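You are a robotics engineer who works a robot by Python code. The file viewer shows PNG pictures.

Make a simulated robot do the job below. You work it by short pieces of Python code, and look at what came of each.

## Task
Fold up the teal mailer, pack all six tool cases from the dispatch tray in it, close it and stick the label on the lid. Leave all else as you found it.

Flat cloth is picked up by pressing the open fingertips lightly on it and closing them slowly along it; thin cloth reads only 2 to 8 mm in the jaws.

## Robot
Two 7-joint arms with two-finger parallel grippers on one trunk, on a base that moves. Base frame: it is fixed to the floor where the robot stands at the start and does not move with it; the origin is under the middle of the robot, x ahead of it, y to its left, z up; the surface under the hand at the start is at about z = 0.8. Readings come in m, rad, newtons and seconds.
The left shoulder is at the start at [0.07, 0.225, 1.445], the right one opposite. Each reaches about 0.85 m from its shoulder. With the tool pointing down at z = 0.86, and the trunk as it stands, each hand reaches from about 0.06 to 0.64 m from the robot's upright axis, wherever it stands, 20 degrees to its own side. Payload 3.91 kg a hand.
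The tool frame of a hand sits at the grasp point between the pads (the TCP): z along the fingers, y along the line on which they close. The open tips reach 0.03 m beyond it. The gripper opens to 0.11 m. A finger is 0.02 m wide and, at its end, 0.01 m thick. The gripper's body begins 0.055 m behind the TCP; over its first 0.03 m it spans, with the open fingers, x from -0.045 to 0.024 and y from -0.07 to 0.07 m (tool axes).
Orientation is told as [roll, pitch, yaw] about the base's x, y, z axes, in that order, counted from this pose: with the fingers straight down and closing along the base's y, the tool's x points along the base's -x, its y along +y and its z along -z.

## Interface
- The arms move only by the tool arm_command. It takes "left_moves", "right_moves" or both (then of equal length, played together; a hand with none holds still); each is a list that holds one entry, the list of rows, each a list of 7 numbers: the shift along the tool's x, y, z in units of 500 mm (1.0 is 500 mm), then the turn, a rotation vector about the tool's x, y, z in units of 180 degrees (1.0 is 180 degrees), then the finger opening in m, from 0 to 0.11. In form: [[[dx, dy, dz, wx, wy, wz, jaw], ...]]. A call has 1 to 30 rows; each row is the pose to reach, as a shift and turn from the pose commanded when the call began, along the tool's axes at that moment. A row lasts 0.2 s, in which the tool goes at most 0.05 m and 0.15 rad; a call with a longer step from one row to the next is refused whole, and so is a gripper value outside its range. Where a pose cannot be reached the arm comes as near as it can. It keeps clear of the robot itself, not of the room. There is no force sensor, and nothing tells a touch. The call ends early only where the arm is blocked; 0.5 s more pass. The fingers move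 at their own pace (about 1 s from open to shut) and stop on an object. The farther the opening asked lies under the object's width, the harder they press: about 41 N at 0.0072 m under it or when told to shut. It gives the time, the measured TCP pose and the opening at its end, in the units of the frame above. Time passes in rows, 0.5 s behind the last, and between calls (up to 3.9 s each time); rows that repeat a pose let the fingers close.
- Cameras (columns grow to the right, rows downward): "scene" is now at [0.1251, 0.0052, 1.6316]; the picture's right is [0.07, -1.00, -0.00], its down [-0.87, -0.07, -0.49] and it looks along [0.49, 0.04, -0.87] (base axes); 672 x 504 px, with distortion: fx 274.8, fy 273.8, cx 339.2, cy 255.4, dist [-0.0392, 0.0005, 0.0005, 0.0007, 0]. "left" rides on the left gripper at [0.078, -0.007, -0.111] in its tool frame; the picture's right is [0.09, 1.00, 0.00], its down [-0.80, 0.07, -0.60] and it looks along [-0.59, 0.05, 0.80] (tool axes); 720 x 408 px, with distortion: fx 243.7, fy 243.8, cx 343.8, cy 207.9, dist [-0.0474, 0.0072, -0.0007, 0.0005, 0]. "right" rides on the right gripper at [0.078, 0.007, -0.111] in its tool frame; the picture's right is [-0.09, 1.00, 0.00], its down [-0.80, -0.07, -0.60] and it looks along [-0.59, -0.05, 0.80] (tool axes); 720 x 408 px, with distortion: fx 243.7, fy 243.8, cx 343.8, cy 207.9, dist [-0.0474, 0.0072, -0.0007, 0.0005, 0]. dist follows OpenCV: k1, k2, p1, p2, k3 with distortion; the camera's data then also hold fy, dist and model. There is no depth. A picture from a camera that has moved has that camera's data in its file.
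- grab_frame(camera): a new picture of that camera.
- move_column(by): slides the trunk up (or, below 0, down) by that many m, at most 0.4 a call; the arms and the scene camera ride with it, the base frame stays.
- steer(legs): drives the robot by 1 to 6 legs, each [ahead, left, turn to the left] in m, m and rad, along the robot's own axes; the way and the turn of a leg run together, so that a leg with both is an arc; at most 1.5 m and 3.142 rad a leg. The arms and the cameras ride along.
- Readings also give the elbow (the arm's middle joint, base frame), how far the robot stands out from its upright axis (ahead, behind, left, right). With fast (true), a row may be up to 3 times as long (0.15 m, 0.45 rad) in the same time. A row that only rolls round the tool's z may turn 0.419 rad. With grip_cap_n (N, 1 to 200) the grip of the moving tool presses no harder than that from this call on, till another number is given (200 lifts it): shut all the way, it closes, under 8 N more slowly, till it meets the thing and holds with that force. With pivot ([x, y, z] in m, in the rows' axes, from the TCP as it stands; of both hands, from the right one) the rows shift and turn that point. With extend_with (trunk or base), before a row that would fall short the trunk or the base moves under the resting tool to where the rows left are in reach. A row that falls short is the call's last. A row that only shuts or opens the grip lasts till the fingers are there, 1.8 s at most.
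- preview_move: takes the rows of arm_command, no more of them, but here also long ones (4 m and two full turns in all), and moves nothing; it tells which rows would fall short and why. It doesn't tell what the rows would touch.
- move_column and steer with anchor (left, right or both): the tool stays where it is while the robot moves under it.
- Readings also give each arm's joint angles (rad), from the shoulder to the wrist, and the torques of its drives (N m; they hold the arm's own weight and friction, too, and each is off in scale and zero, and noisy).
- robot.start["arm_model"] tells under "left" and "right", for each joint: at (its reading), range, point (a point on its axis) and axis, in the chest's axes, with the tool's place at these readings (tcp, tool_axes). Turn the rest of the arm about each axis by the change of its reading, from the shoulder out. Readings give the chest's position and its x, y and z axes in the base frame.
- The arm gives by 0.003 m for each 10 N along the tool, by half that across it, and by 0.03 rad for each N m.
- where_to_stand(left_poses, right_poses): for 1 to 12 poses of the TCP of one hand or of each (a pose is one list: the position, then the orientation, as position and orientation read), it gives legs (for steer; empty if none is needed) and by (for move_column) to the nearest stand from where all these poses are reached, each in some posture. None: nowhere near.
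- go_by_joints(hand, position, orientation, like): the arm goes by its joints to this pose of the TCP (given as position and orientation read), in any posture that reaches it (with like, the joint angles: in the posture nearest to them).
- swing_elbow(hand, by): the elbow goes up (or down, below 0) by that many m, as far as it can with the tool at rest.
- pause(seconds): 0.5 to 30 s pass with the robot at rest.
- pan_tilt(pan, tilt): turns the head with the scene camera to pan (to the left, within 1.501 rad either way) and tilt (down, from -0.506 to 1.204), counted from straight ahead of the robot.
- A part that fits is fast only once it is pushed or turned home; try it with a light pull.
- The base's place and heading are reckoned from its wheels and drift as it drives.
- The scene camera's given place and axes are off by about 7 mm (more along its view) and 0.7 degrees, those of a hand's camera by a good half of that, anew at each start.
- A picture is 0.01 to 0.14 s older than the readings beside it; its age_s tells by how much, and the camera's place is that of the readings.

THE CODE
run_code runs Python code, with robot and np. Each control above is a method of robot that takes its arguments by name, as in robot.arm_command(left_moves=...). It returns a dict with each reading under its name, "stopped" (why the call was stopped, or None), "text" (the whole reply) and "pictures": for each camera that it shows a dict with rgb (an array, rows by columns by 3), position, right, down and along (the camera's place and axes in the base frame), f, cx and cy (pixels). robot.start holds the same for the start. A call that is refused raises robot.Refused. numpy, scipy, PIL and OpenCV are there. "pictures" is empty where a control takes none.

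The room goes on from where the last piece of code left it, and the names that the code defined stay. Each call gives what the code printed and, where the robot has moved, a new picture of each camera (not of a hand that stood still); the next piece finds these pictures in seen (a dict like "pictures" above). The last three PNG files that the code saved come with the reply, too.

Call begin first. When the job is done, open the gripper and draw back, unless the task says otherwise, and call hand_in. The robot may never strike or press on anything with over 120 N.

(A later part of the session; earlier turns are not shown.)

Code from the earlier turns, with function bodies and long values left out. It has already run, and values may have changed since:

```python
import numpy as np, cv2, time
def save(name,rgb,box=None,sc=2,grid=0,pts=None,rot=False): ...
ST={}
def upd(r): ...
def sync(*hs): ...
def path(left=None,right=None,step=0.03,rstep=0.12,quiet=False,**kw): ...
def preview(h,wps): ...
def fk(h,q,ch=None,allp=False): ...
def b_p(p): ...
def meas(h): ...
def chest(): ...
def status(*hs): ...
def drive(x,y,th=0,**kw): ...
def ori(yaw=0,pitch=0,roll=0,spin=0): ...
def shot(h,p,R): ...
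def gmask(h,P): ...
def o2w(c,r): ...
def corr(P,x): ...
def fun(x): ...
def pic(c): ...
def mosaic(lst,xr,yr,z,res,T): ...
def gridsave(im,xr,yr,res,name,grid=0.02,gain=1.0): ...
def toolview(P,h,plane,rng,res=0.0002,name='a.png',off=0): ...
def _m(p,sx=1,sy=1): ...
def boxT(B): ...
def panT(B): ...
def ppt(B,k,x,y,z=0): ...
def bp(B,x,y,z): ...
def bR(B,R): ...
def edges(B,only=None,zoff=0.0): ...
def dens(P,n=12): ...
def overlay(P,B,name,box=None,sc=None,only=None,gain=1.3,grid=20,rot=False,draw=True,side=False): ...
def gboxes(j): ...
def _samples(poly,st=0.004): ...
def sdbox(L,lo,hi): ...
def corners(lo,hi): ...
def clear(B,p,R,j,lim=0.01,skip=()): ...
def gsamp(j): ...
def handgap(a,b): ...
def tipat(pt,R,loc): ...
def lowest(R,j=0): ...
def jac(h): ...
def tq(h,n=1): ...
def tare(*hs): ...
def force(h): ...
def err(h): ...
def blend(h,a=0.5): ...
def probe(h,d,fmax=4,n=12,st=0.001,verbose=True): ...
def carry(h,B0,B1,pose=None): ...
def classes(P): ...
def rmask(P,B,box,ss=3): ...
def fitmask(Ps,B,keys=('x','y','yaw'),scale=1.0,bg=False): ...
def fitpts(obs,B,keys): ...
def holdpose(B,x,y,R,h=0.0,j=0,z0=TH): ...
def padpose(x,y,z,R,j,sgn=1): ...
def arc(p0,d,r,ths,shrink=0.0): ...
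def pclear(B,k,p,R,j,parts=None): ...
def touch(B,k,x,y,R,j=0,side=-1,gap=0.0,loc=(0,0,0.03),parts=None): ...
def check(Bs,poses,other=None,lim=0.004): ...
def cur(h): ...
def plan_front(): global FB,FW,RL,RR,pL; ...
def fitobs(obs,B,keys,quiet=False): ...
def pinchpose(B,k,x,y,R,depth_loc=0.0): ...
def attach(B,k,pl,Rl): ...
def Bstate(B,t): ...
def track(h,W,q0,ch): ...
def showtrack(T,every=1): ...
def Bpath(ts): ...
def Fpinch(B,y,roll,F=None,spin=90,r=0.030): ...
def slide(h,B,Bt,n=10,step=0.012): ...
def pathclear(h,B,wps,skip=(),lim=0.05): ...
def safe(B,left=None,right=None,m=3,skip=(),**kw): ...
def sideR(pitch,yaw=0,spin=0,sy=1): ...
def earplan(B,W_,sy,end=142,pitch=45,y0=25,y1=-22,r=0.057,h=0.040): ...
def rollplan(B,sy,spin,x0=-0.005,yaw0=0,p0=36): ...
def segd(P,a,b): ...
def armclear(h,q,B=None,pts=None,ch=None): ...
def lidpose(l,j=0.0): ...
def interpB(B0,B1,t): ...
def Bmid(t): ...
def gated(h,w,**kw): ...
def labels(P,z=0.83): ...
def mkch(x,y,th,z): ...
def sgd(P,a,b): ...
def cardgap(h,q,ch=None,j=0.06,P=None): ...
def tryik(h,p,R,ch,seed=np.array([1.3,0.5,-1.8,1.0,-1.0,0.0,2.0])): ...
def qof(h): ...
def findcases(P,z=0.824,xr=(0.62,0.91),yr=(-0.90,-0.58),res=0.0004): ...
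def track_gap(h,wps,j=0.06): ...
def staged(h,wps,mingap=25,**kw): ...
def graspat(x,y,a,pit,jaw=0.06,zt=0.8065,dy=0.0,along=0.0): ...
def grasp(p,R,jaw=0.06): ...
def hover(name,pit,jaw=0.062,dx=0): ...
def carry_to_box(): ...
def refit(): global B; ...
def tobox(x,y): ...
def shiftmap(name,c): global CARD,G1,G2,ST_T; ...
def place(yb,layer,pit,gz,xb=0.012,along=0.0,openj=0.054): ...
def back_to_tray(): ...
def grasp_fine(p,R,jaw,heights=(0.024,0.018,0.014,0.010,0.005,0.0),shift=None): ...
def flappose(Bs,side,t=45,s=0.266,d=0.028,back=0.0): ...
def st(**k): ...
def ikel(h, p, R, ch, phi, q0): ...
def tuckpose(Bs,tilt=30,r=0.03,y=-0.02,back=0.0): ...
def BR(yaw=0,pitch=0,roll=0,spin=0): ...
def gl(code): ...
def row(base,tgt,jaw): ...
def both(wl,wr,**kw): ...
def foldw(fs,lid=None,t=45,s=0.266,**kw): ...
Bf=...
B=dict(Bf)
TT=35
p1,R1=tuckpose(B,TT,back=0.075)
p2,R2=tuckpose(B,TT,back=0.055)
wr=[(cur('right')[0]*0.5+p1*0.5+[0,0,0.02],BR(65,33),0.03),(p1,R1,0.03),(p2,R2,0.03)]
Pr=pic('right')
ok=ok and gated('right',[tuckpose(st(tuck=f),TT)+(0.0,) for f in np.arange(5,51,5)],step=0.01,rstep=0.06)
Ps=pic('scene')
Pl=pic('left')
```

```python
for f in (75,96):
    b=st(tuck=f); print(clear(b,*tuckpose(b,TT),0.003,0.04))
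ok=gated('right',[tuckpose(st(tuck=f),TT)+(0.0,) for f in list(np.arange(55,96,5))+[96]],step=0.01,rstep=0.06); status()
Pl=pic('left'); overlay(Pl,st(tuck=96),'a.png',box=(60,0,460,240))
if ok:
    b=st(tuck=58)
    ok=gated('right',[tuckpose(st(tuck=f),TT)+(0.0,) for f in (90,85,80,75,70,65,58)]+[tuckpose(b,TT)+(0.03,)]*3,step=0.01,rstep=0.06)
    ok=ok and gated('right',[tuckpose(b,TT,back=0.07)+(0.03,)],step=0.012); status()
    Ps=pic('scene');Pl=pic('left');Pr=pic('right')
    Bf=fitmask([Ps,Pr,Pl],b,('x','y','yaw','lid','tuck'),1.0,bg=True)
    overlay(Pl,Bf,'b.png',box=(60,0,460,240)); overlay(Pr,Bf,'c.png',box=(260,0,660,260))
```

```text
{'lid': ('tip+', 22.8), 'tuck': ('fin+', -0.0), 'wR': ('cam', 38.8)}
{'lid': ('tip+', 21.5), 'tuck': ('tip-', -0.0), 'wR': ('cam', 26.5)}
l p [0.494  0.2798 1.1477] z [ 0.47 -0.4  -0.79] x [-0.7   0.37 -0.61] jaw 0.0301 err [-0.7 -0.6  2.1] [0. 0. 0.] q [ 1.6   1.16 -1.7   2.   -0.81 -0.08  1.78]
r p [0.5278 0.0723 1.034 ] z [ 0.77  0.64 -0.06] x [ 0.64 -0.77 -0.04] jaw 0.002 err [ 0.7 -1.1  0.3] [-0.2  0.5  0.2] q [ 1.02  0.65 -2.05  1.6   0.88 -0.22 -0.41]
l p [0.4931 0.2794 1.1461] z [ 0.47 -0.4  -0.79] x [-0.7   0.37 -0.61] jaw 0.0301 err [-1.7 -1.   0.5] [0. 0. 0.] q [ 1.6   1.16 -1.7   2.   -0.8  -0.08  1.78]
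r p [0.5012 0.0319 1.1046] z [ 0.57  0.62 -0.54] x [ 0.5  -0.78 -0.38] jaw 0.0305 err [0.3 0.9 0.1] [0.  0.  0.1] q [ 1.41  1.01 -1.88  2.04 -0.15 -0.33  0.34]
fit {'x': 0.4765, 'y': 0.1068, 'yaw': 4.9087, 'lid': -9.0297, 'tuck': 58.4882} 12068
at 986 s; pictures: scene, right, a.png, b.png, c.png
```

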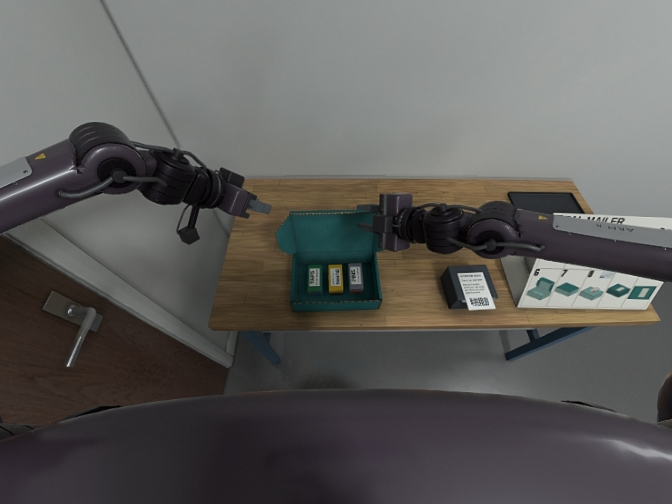

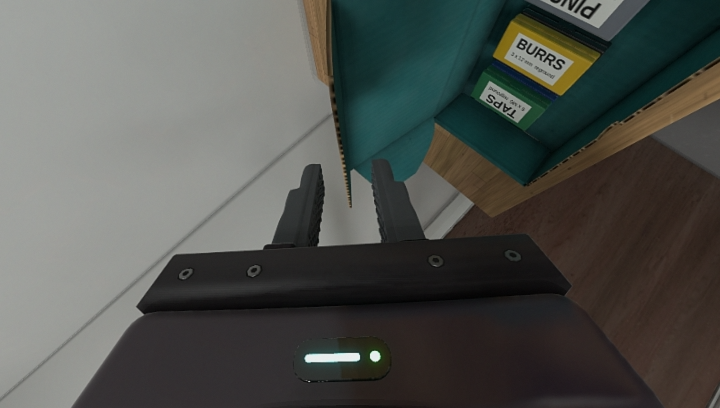

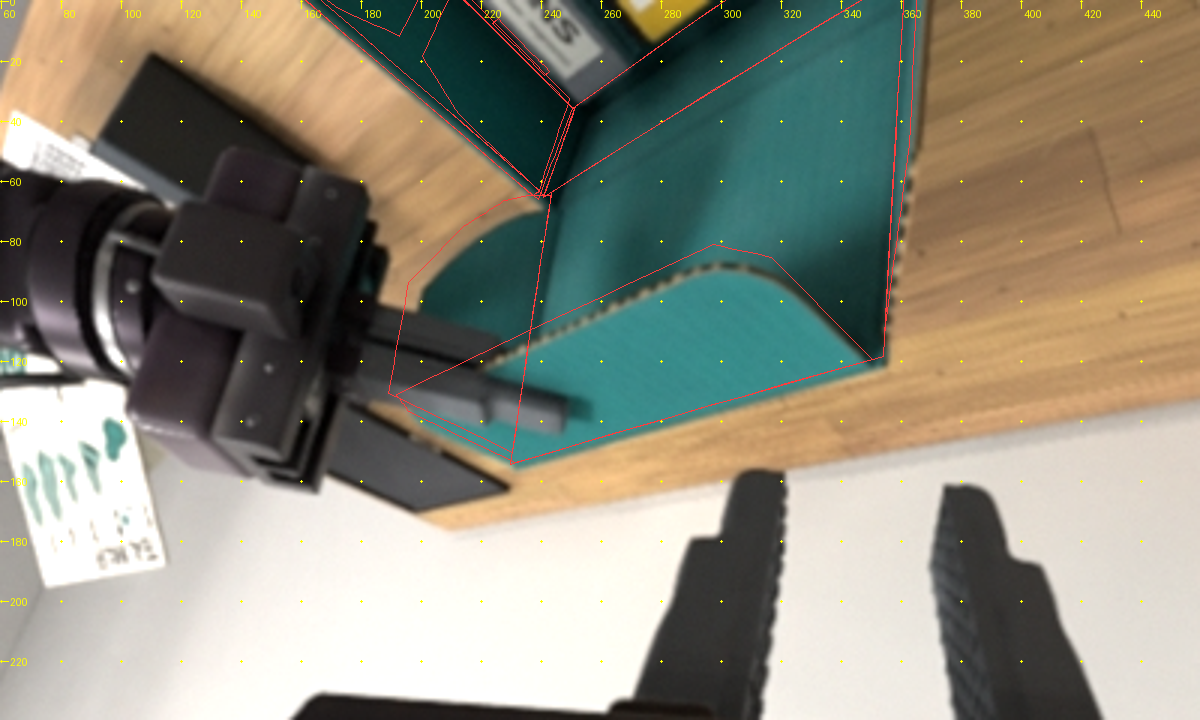

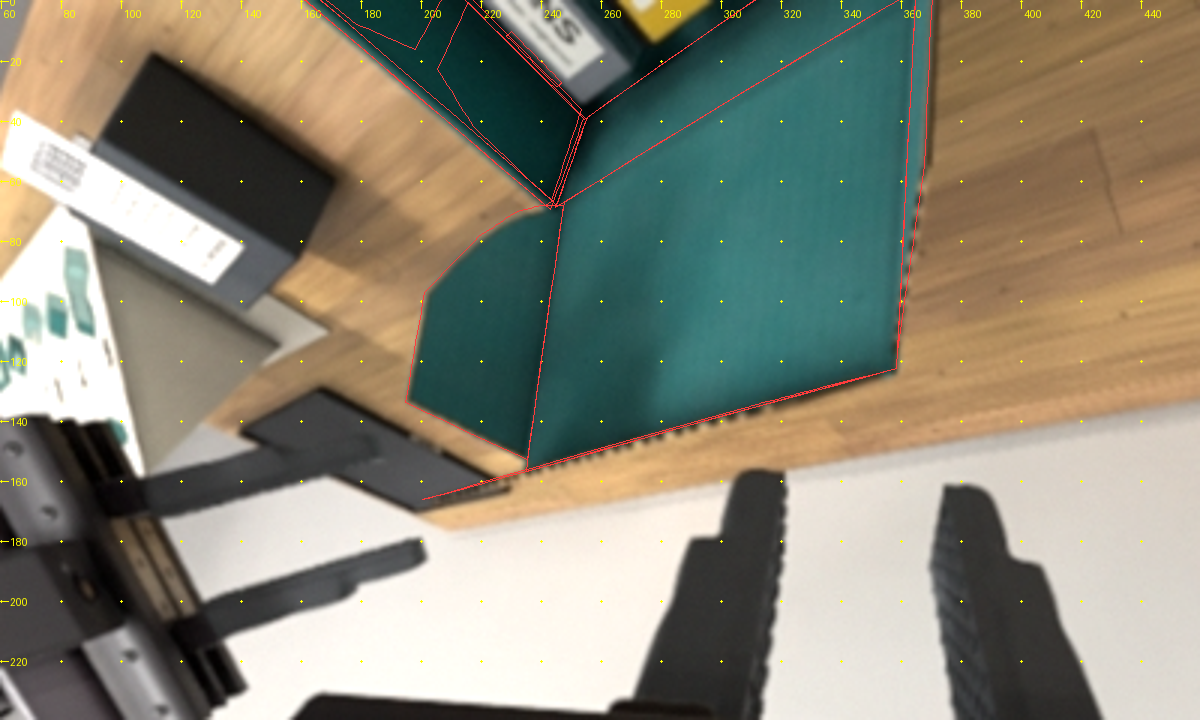

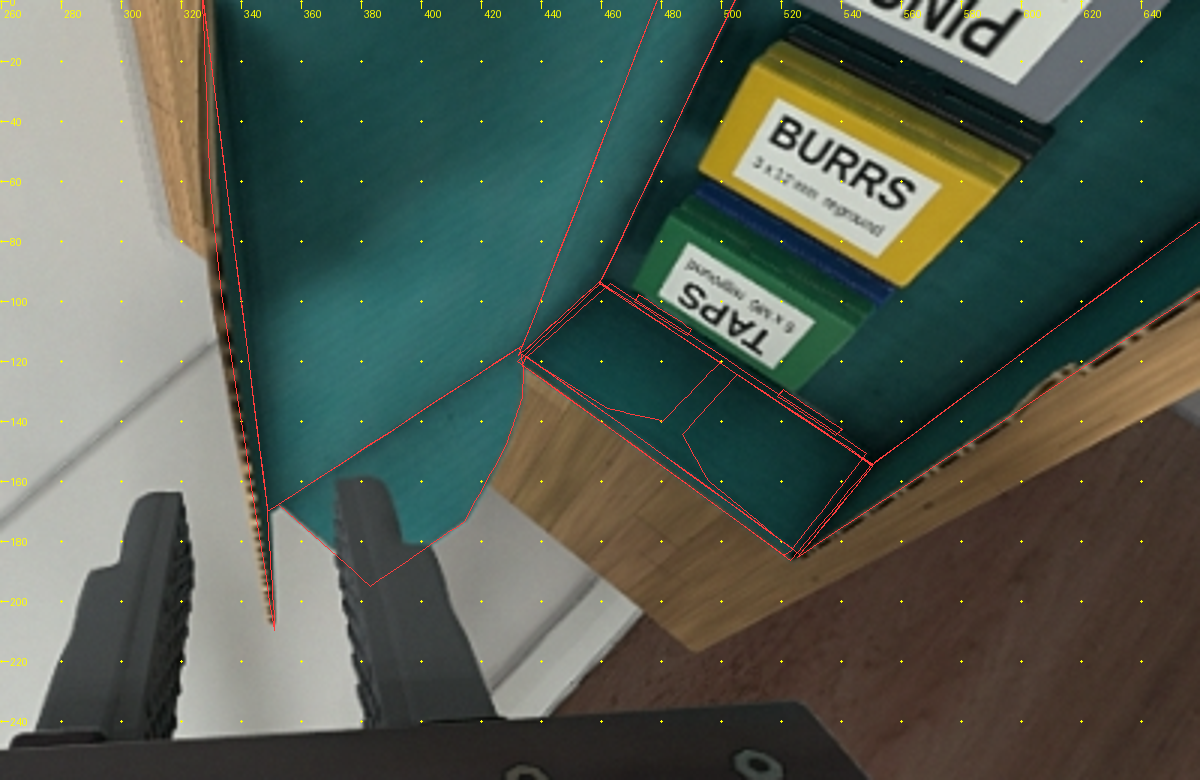

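```python
B=dict(Bf)
TF,SF=50,0.268
def fp(b,side,back=0.0): return flappose(b,side,TF,SF,0.028,back)
pR,RR_=fp(B,'R',0.075)
wr=[tuckpose(B,TT,back=0.12)+(0.03,),(pR+np.array([-0.01,-0.01,0.045]),RR_,0.03),(pR,RR_,0.03)]
print(pathclear('right',B,wr))
ok=gated('right',wr)
upd(robot.move_column(by=1.405-chest()[0][2])); sync('left','right')
ok=ok and both([fp(B,'L',0.065)+(0.03,)],[fp(B,'R',0.065)+(0.03,)]); status()
print(ST['left_elbow'],ST['right_elbow'],chest()[0])
for h,side in (('left','L'),('right','R')):
    for phi in (35,45):
        q,e,mg,j=ikel(h,*fp(B,side,0.065),None,phi,np.array([0.7,0.6,-0.8,1.7,-0.9,-0.5,1.0])); print(h,phi,np.round(q,2),round(mg,2),j,np.round(fk(h,q,None,True)[2][3],3))
```

```text
[(29.1, 'tuck', 'tip-'), (99, '', ''), (38.8, 'wR', 'tip-')]
l p [0.4931 0.2834 1.0606] z [ 0.53 -0.41 -0.74] x [-0.67  0.34 -0.67] jaw 0.0301 err [-1.  -0.6  1.4] [ 0.4  0.2 -0.1] q [ 1.32  1.14 -1.78  1.9  -0.42 -0.19  1.56]
r p [ 0.5257 -0.0656  1.0594] z [ 0.45  0.51 -0.74] x [-0.59 -0.44 -0.67] jaw 0.0305 err [0.8 0.2 0.4] [ 0.1  0.2 -0. ] q [ 1.33  1.08 -1.79  1.83 -0.43 -0.11  1.52]
[0.2138, 0.5523, 1.3644] [0.1793, -0.4143, 1.36] [-0.0217  0.0712  1.406 ]
left 35 [ 0.16  0.49 -0.05  1.79 -1.19 -0.62  0.92] 0.28 5 [0.086 0.442 1.147]
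left 45 [ 0.19  0.63 -0.18  1.8  -1.09 -0.53  1.01] 0.38 5 [0.087 0.476 1.169]
right 35 [ 0.24  0.47 -0.09  1.72 -1.21 -0.6   0.89] 0.25 5 [ 0.146 -0.279  1.15 ]
right 45 [ 0.27  0.61 -0.23  1.73 -1.11 -0.5   0.97] 0.35 5 [ 0.151 -0.312  1.171]
at 994 s; pictures: scene, right, left
```

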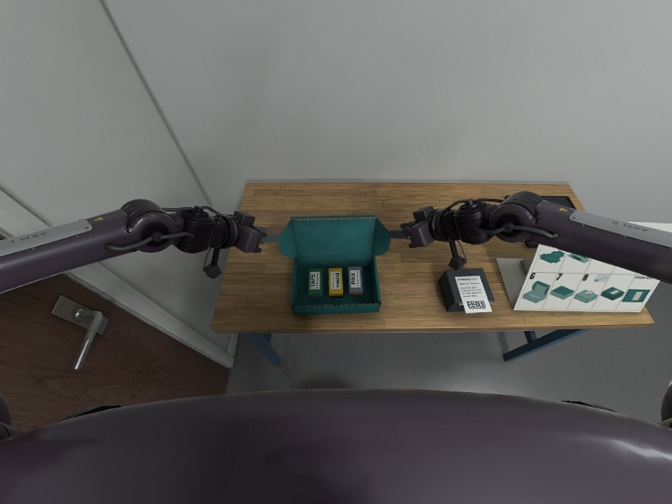

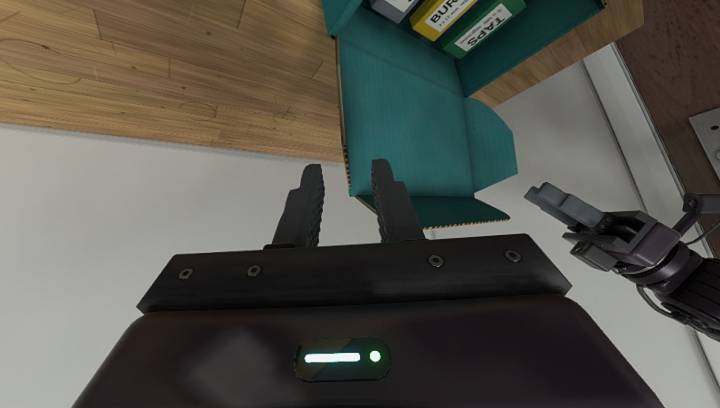

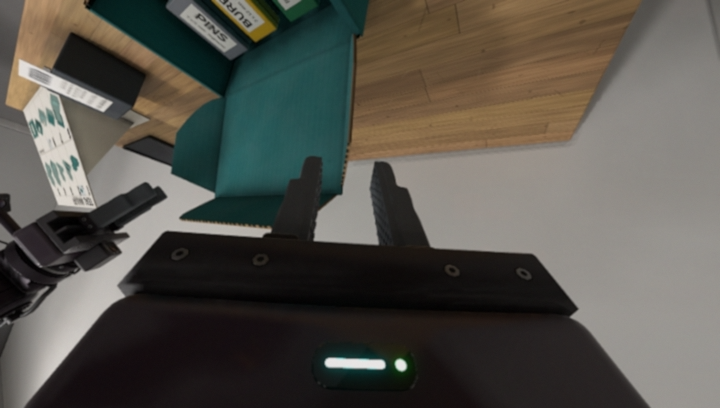

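```python
for h in ('left','right'):
    r=robot.swing_elbow(hand=h,by=-0.205); upd(r); print(r['stopped'])
sync('left','right'); status(); print(ST['left_elbow'],ST['right_elbow'])
Ps=pic('scene');Pl=pic('left');Pr=pic('right')
Bf=fitmask([Ps,Pr,Pl],B,('x','y','yaw','lid','wL','wR','tuck'),1.0,bg=True); B=dict(Bf)
SEQ=[st(wL=B['wL']+(92-B['wL'])*t,wR=B['wR']+(92-B['wR'])*t) for t in np.linspace(0,1,9)]+[st(wL=92,wR=92,lid=l) for l in np.arange(-4,41,4)]
for h,side in (('left','L'),('right','R')):
    print(preview(h,[fp(b,side)+(0.0,) for b in SEQ]))
print(clear(SEQ[8],*fp(SEQ[8],'R'),0.003,0.03))
overlay(Pr,B,'a.png',box=(260,0,660,260));overlay(Pl,B,'b.png',box=(60,0,460,260))
```

```text
None
None
l p [0.4935 0.2836 1.0597] z [ 0.53 -0.42 -0.74] x [-0.66  0.34 -0.67] jaw 0.0301 err [0. 0. 0.] [0. 0. 0.] q [ 0.18  0.61 -0.15  1.82 -1.12 -0.56  1.  ]
r p [ 0.5253 -0.0653  1.0587] z [ 0.44  0.51 -0.74] x [-0.59 -0.45 -0.67] jaw 0.0305 err [0. 0. 0.] [0. 0. 0.] q [ 0.26  0.59 -0.2   1.74 -1.15 -0.51  0.96]
[0.1319, 0.4589, 1.1619] [0.1155, -0.3216, 1.1657]
fit {'x': 0.4815, 'y': 0.1058, 'yaw': 4.9029, 'lid': -8.271, 'wL': 55.9428, 'wR': 55.4824, 'tuck': 57.4173} 10269
every row is in reach
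every row is in reach
{'lid': ('tip+', 19.7), 'tuck': ('body2', 14.3), 'wR': ('tip-', -0.0)}
at 999 s; pictures: scene, a.png, b.png
```

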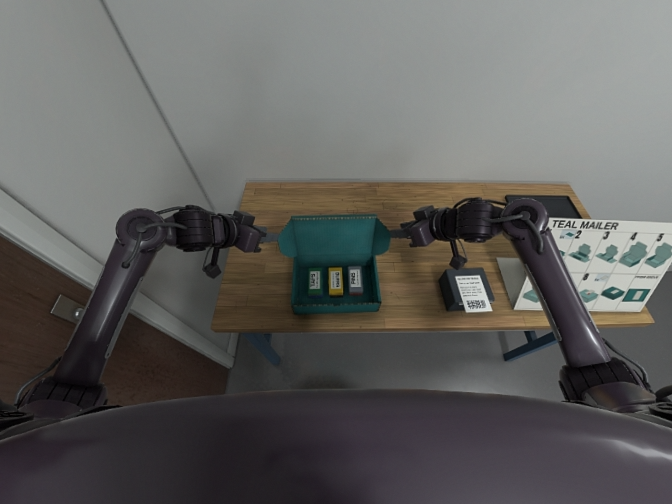

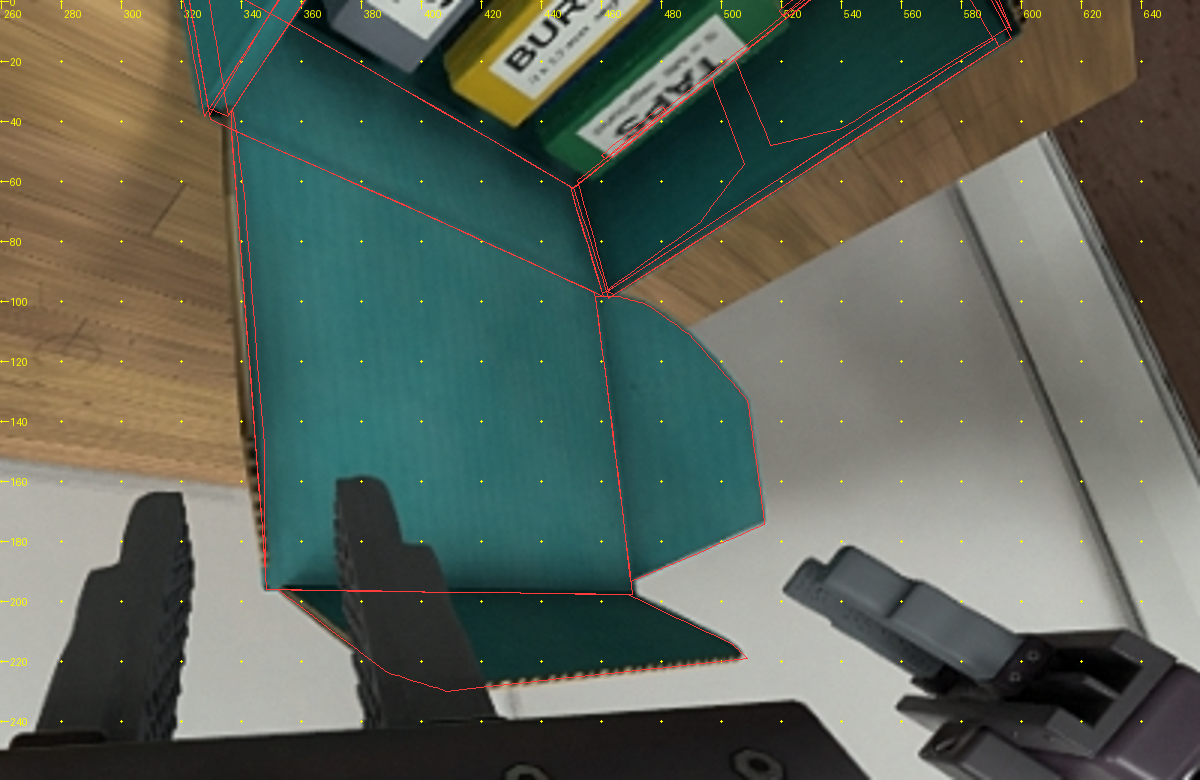

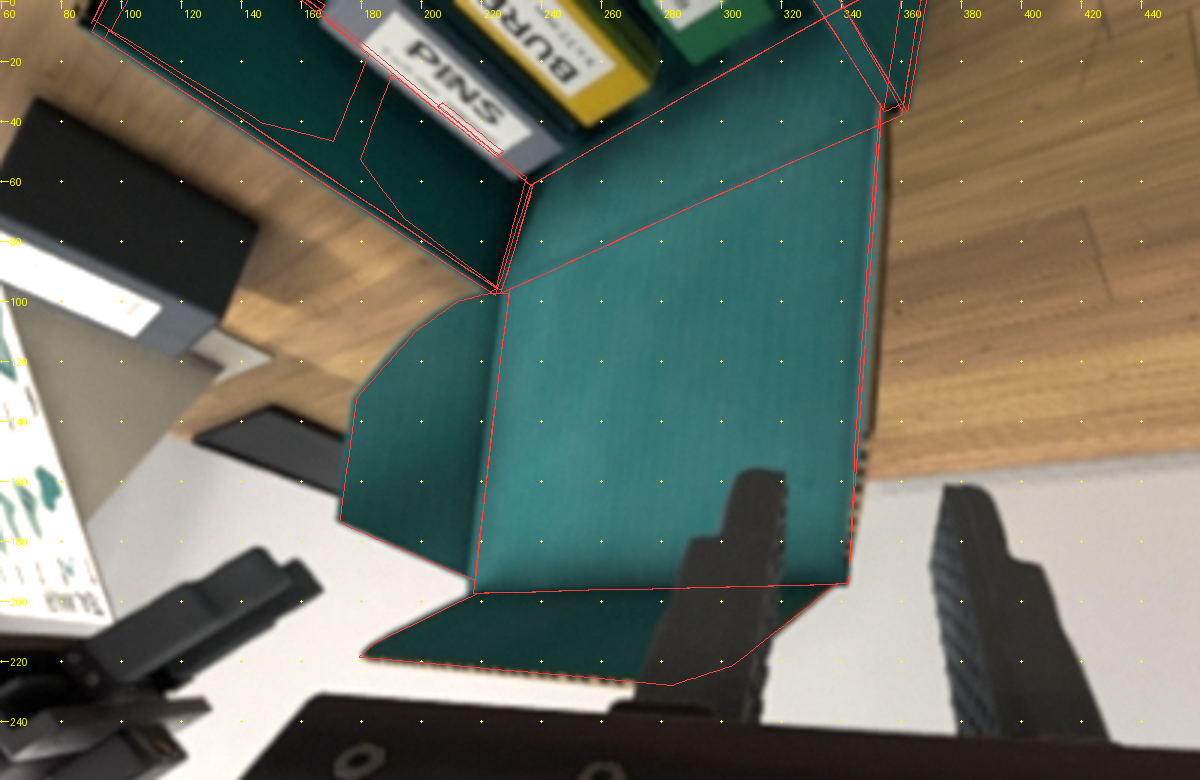

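```python
B.update(wL=53.5,wR=53.5)
ok=both([fp(B,'L',0.05)+(0.03,),fp(B,'L')+(0.03,)],[fp(B,'R',0.05)+(0.03,),fp(B,'R')+(0.03,)],step=0.012)
Pr=pic('right'); overlay(Pr,B,'a.png',box=(260,0,660,260))
ok=ok and path(left=[fp(B,'L')+(0.0,)]*3,right=[fp(B,'R')+(0.0,)]*3,quiet=True,grip_cap_n=35); status()
def runseq(S_,jl=0.0,jr=0.0):
    return both([fp(b,'L')+(jl,) for b in S_],[fp(b,'R')+(jr,) for b in S_],step=0.008,rstep=0.05)
SEQ=[st(wL=f,wR=f) for f in np.linspace(58,92,8)]+[st(wL=92,wR=92,lid=l) for l in np.arange(-4,17,4)]
ok=ok and runseq(SEQ); print(ok); status()
Ps=pic('scene');Pl=pic('left');Pr=pic('right')
overlay(Pr,SEQ[-1],'b.png',box=(260,0,560,200));overlay(Pl,SEQ[-1],'c.png',box=(160,0,460,200))
```

```text
l p [0.5321 0.2552 1.011 ] z [ 0.54 -0.41 -0.73] x [-0.66  0.32 -0.68] jaw 0.002 err [ 0.2 -0.2 -0.2] [-0.3  0.3  0. ] q [ 0.25  0.5  -0.28  1.61 -0.92 -0.57  0.82]
r p [ 0.5568 -0.0325  1.0097] z [ 0.47  0.5  -0.73] x [-0.59 -0.43 -0.68] jaw 0.002 err [ 0.2  0.6 -1.5] [ 0.4 -0.   0. ] q [ 0.3   0.47 -0.3   1.56 -0.94 -0.55  0.77]
True
l p [0.4699 0.2179 0.9897] z [ 0.91  0.1  -0.41] x [-0.41 -0.05 -0.91] jaw 0.002 err [ 0.1 -0.   1.7] [ 0.3 -0.3 -0.2] q [ 0.44  0.62 -1.49  1.73  1.07 -0.79  0.65]
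r p [ 0.4895 -0.0059  0.989 ] z [ 0.91  0.05 -0.4 ] x [-0.4  -0.01 -0.91] jaw 0.002 err [0.4 0.8 1. ] [ 0.1 -0.6 -0.2] q [ 0.37  0.6  -1.38  1.72  0.97 -0.71  0.63]
at 1009 s; pictures: scene, right, left, a.png, b.png, c.png
```

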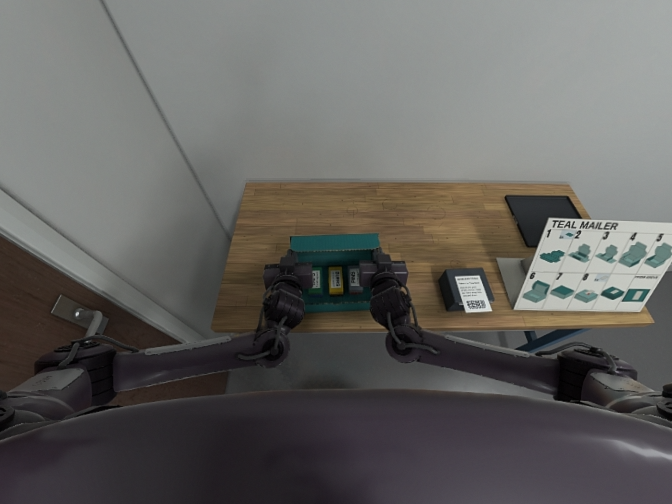

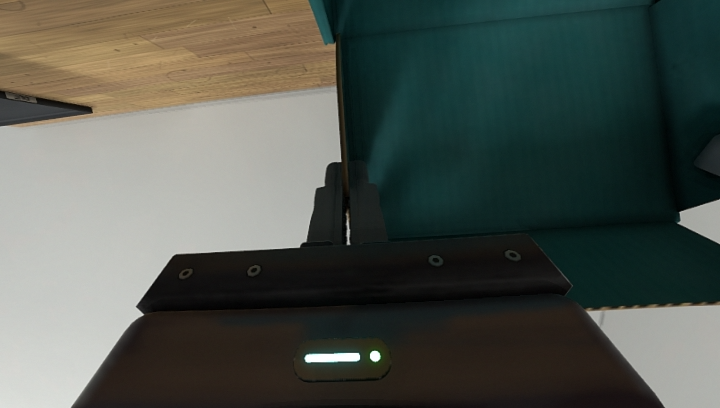

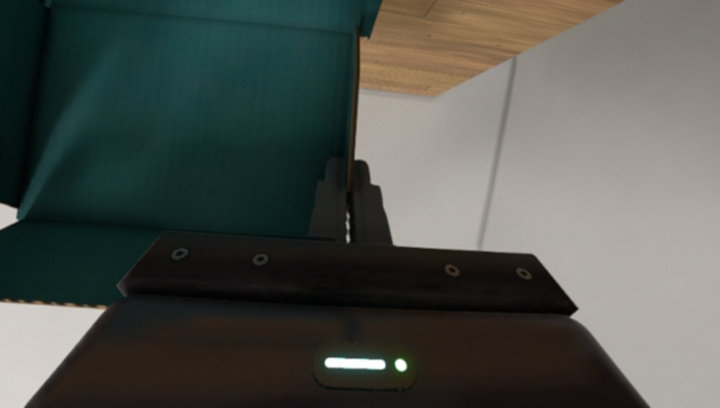

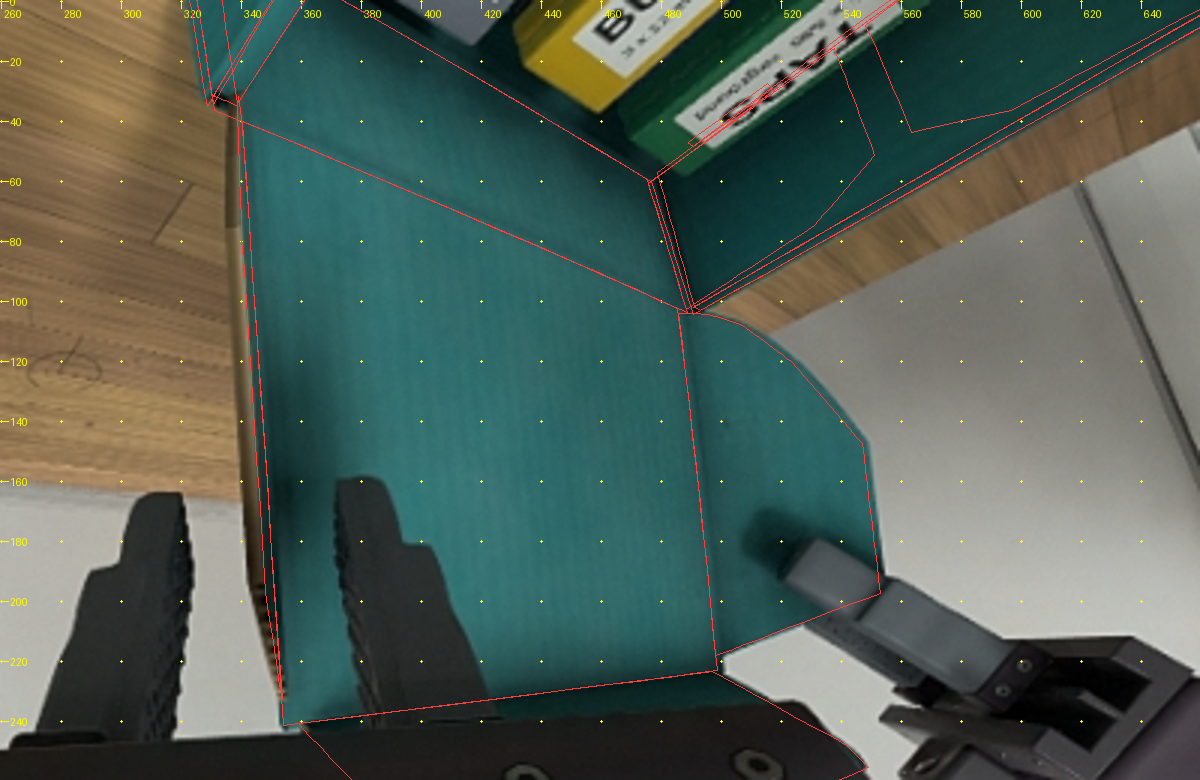

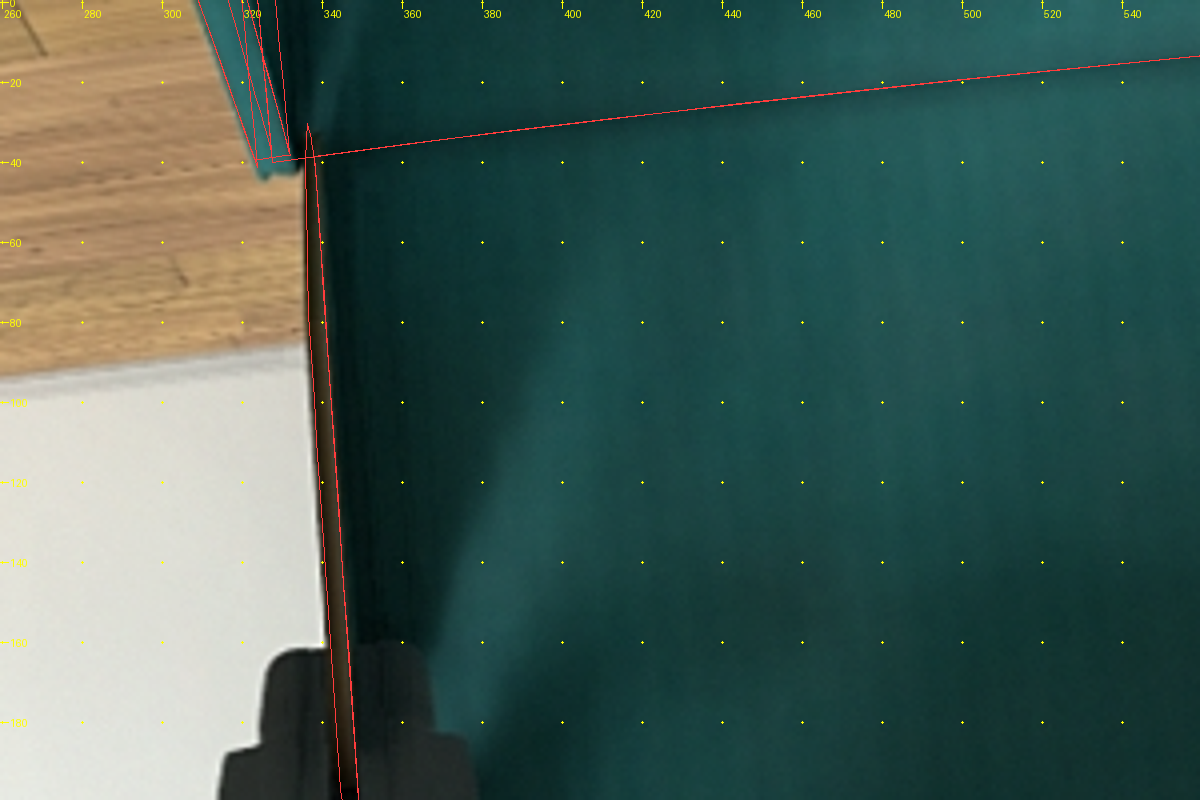

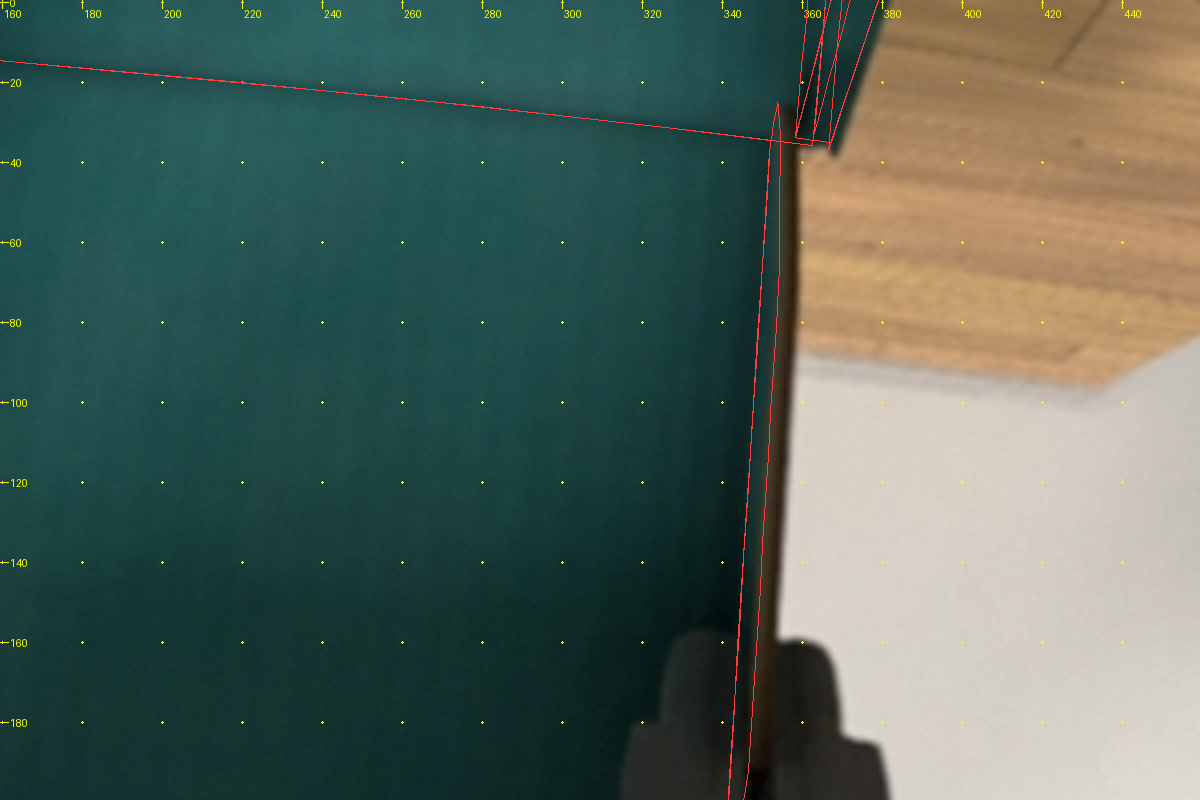

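```python
ok=runseq([st(wL=93,wR=92.5,lid=l) for l in (20,24,28)]); status()
Pl=pic('left');Pr=pic('right')
im=np.concatenate([Pr['rgb'][0:130,290:400],Pl['rgb'][0:130,300:410]],1); im=np.clip(im*1.8,0,255).astype(np.uint8); save('a.png',im,sc=6)
e=max(np.abs(meas(h)[0]-cur(h)[0]).max() for h in ('left','right'))
if ok and e<0.004:
    ok=runseq([st(wL=93,wR=92.5,lid=l) for l in (32,36,40)]); status()
    Ps=pic('scene');Pl=pic('left');Pr=pic('right')
    im=np.concatenate([Pr['rgb'][0:130,290:400],Pl['rgb'][0:130,300:410]],1); im=np.clip(im*1.8,0,255).astype(np.uint8); save('b.png',im,sc=6)
    overlay(Ps,st(wL=93,wR=92.5,lid=40),'c.png',box=(250,200,430,340))
```

```text
l p [0.4491 0.2148 0.9704] z [ 0.97  0.12 -0.21] x [-0.21 -0.05 -0.98] jaw 0.002 err [ 1.3 -0.4  2.6] [ 0.3 -0.3 -0.4] q [ 0.35  0.51 -1.55  1.54  1.3  -0.51  0.62]
r p [ 0.4666 -0.0085  0.9675] z [ 0.98  0.05 -0.21] x [-0.21  0.01 -0.98] jaw 0.002 err [-0.2 -0.3 -0.3] [ 0.1 -0.5  0. ] q [ 0.32  0.52 -1.49  1.54  1.2  -0.44  0.64]
l p [0.4305 0.2133 0.9453] z [ 0.99  0.12 -0.  ] x [ 0.   -0.03 -1.  ] jaw 0.002 err [ 0.3 -0.3  1.9] [ 0.3 -0.4 -0.2] q [ 0.17  0.36 -1.39  1.26  1.35 -0.12  0.69]
r p [ 0.4498 -0.0086  0.9435] z [1.   0.05 0.  ] x [ 0.    0.03 -1.  ] jaw 0.002 err [0.5 1.1 0.1] [ 0.1 -0.7 -0.2] q [ 0.18  0.37 -1.4   1.25  1.3  -0.09  0.71]
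at 1012 s; pictures: scene, right, left, a.png, b.png, c.png
```

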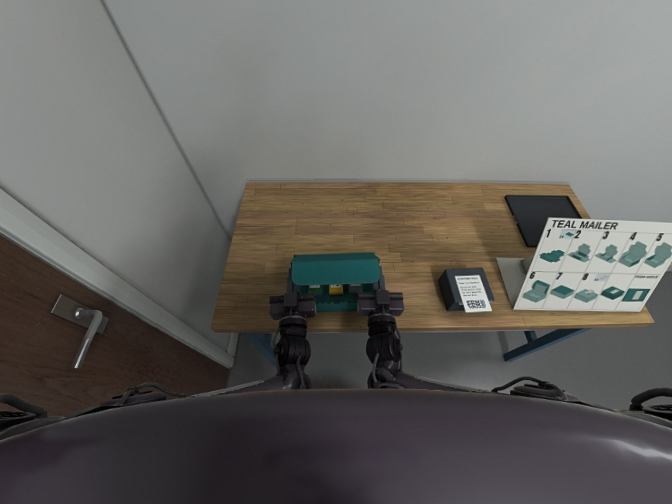

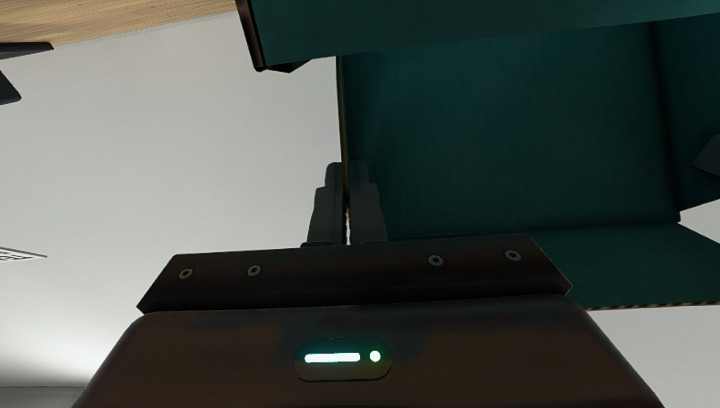

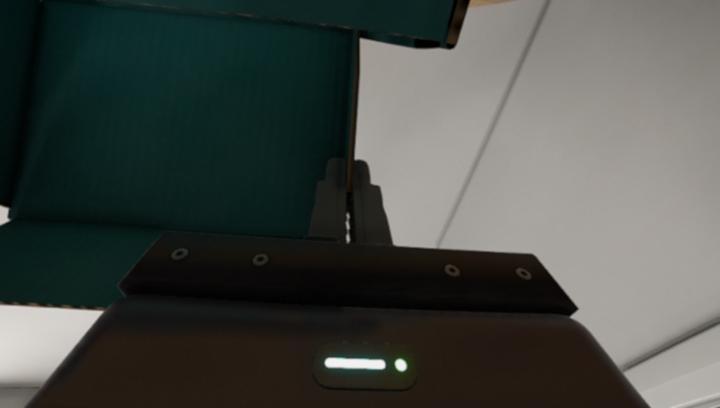

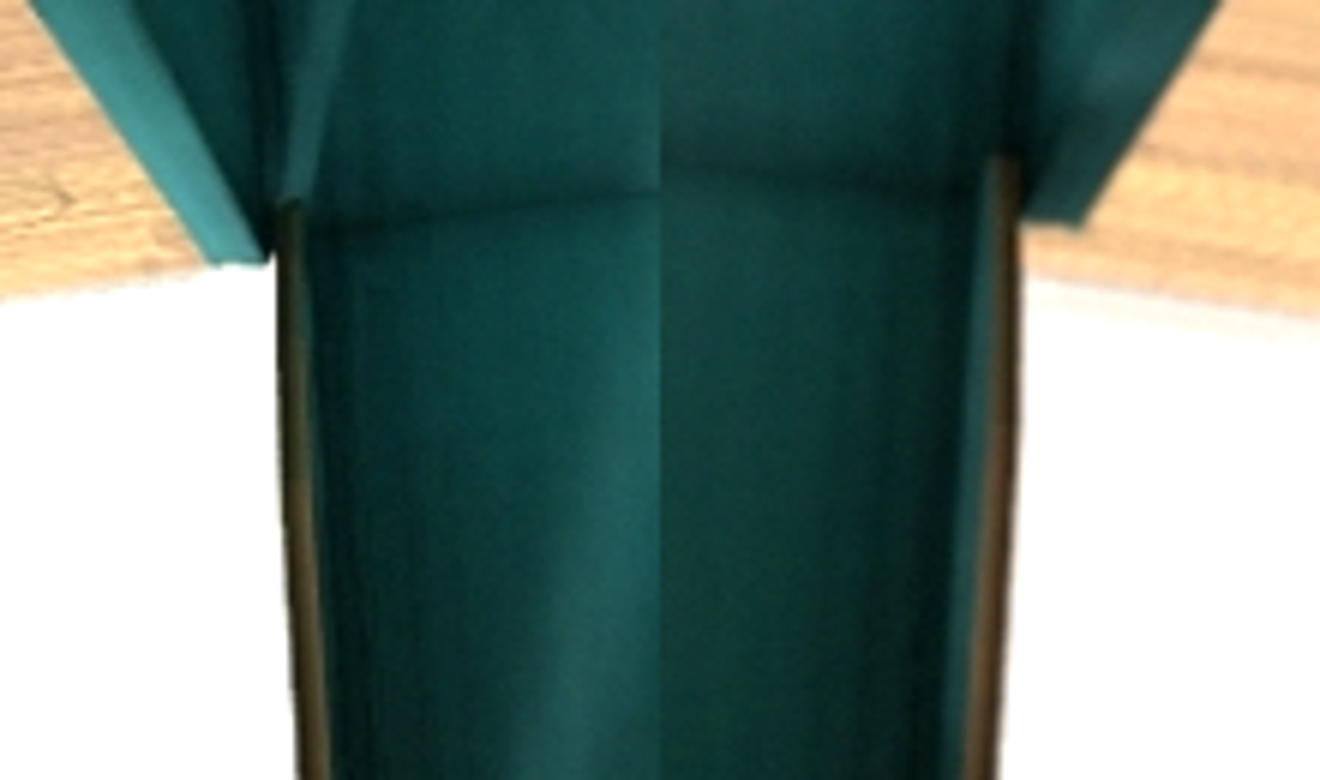

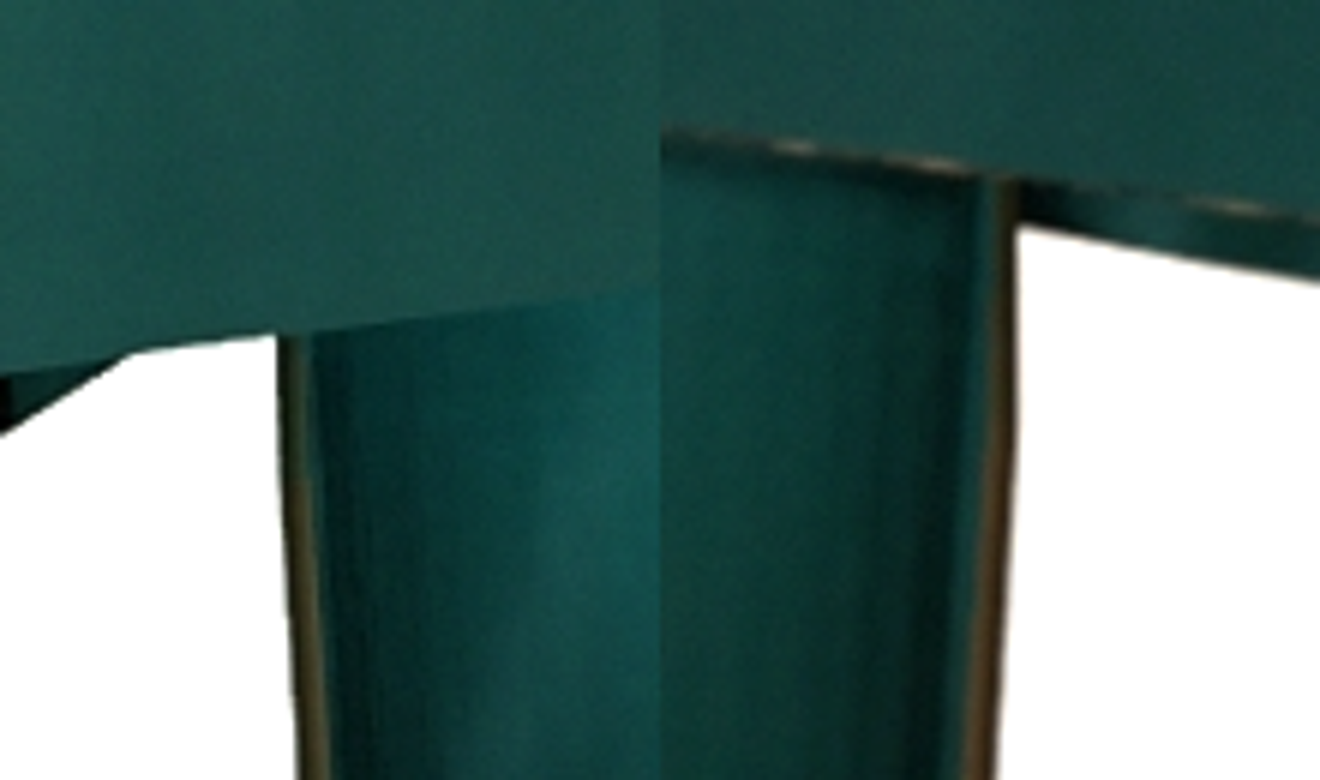

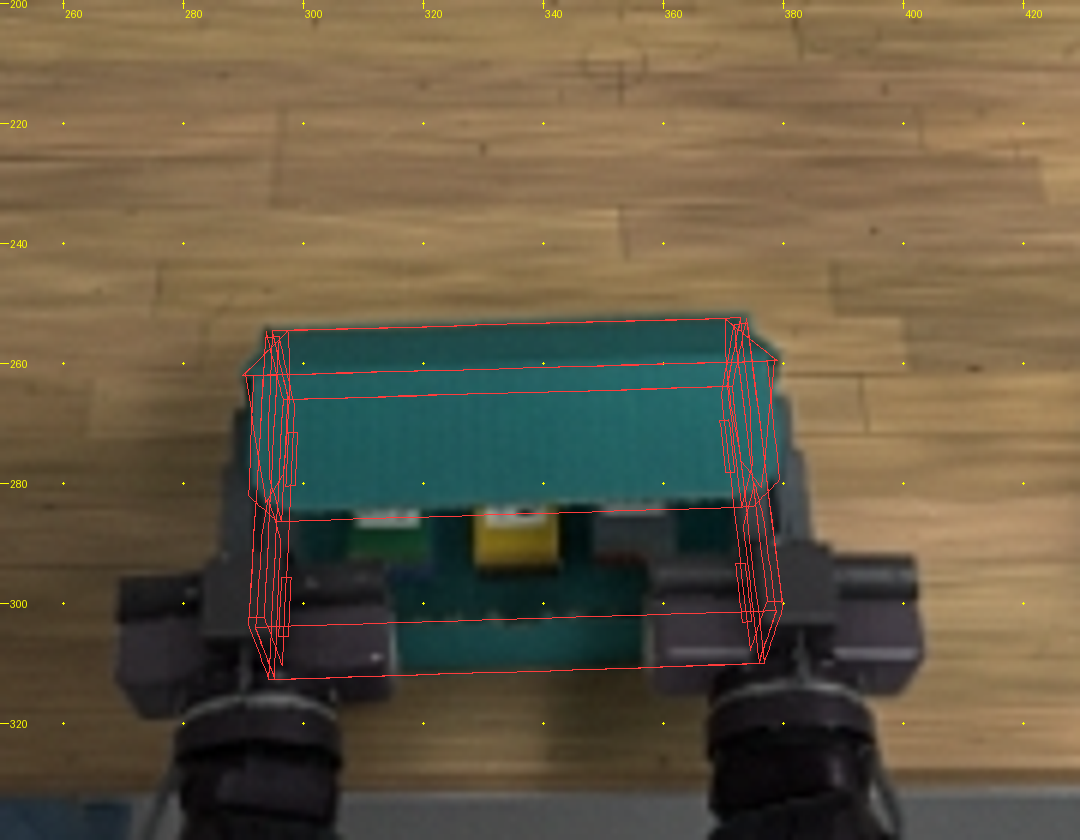

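```python
B.update(wL=93,wR=90,lid=40)
def vpose(b,psi,r,y=0.0,gap=0.0,extra=0.0):
    ps=np.radians(psi); z=bR(b,np.eye(3))@np.array([np.sin(ps),0,-np.cos(ps)]); u=bR(b,np.eye(3))@np.array([np.cos(ps),0,np.sin(ps)])
    F_=ppt(b,'tuck',0.3135+r,y,-0.00125-gap)
    A=ppt(b,'lid',0.3135,y,-0.00125-gap); Bk=ppt(b,'lid',0.2135,y,-0.00125-gap)
    t=((F_-A)@z)/((Bk-A)@z); Rr=A+(Bk-A)*t
    j=(Rr-F_)@u; x=bR(b,np.eye(3))@np.array([0,-1.,0]); yv=np.cross(z,x)
    return (F_+Rr)/2-0.03*z-u*extra/2,np.stack([x,yv,z],1),j+extra,t*0.1
print(bR(B,np.eye(3)), ppt(B,'lid',0.3135,0,-0.00125)-ppt(B,'lid',0.3135,0,0))
VS=[(40,57.5,-10,0.052),(46,60,-6,0.05),(50,66,-3,0.048),(54,76,2,0.046),(57,88,7,0.044),(60,99,11,0.043),(62,106,14,0.042),(66,106,14,0.041),(70,106,14,0.039)]
def tipbox(b):
    P_=ppt(b,'tuck',0.3795,0,-0.00125); return np.round([*tobox(P_[0],P_[1]),P_[2]-0.8],4)
for l,th,ps,r in VS:
    b=st(lid=l,tuck=th); p,R,j,sl=vpose(b,ps,r); print(l,th,ps,np.round(p,3),round(j,4),round(sl,3),tipbox(b),clear(b,p,R,j,0.015))
for phi,q0 in ((20,[0.4,0.2,-0.2,1.4,-0.5,-1.5,-0.8]),(45,[0.7,0.5,-0.7,1.4,-1.2,-0.9,0.]),(70,[1.1,0.6,-1.3,1.4,-1.2,0,0.8]),(90,[1.4,0.7,-1.7,1.4,-1.1,0,0.8])):
    q=np.array(q0); rw=[]
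    for l,th,ps,r in VS[::2]:
        q,e,mg,j=ikel('right',*vpose(st(lid=l,tuck=th),ps,r)[:2],None,phi,q); rw.append('%.2f(%d)%s'%(mg,j,'!' if e>0.003 else ''))
    print(phi,rw,np.round(q,2))
```

```text
[[ 0.9963 -0.0855  0.    ]
 [ 0.0855  0.9963  0.    ]
 [ 0.      0.      1.    ]] [0.001  0.0001 0.0008]
40 57.5 -10 [0.449 0.103 1.015] 0.0684 0.023 [-0.0849  0.      0.1892] {'lid': ('tip-', 0.6), 'tuck': ('tip+', -0.2)}
46 60 -6 [0.44  0.102 0.999] 0.0705 0.029 [-0.0956 -0.      0.1682] {'lid': ('tip-', -0.2), 'tuck': ('tip+', 0.4)}
50 66 -3 [0.437 0.102 0.985] 0.0732 0.037 [-0.0994 -0.      0.1491] {'lid': ('tip-', -0.1), 'tuck': ('tip+', -0.3)}
54 76 2 [0.435 0.102 0.971] 0.0732 0.045 [-0.098  -0.      0.1266] {'lid': ('tip-', -0.2), 'tuck': ('tip+', 0.7)}
57 88 7 [0.435 0.102 0.96 ] 0.0695 0.05 [-0.0904 -0.      0.1077] {'lid': ('tip-', 0.4), 'tuck': ('tip+', -0.2)}
60 99 11 [0.436 0.102 0.95 ] 0.0663 0.055 [-0.0809 -0.      0.0927] {'lid': ('tip-', 0.5), 'tuck': ('tip+', 0.1)}
62 106 14 [0.436 0.102 0.945] 0.0621 0.056 [-0.0738 -0.      0.0846] {'lid': ('tip-', -0.1), 'tuck': ('tip+', 0.5)}
66 106 14 [0.436 0.102 0.935] 0.0658 0.062 [-0.0743  0.      0.0736] {'lid': ('tip-', 0.1), 'tuck': ('tip+', 0.0)}
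70 106 14 [0.436 0.102 0.927] 0.069 0.066 [-0.074   0.      0.0626] {'F': ('tip+', 13.7), 'lid': ('tip-', 0.6), 'tuck': ('tip+', 0.1)}
20 ['-0.19(6)', '-0.06(6)', '-0.30(5)!', '-0.30(5)!', '-0.30(5)!'] [ 0.47 -0.11 -1.07  1.21  1.77 -1.74 -2.32]
45 ['-0.30(5)!', '-0.30(5)!', '-0.11(5)', '0.16(5)', '0.28(2)'] [ 0.58  0.18 -0.95  1.35 -1.18 -1.15  0.46]
70 ['-0.29(5)', '-0.16(5)', '0.03(5)', '0.19(5)', '0.26(5)'] [ 0.86  0.24 -1.34  1.34 -1.2  -0.86  0.79]
90 ['-0.14(5)', '0.01(5)', '0.17(5)', '0.29(5)', '0.32(2)'] [ 1.1   0.22 -1.67  1.36 -1.12 -0.62  1.01]
at 1012 s; pictures: none, as the robot has not moved
```

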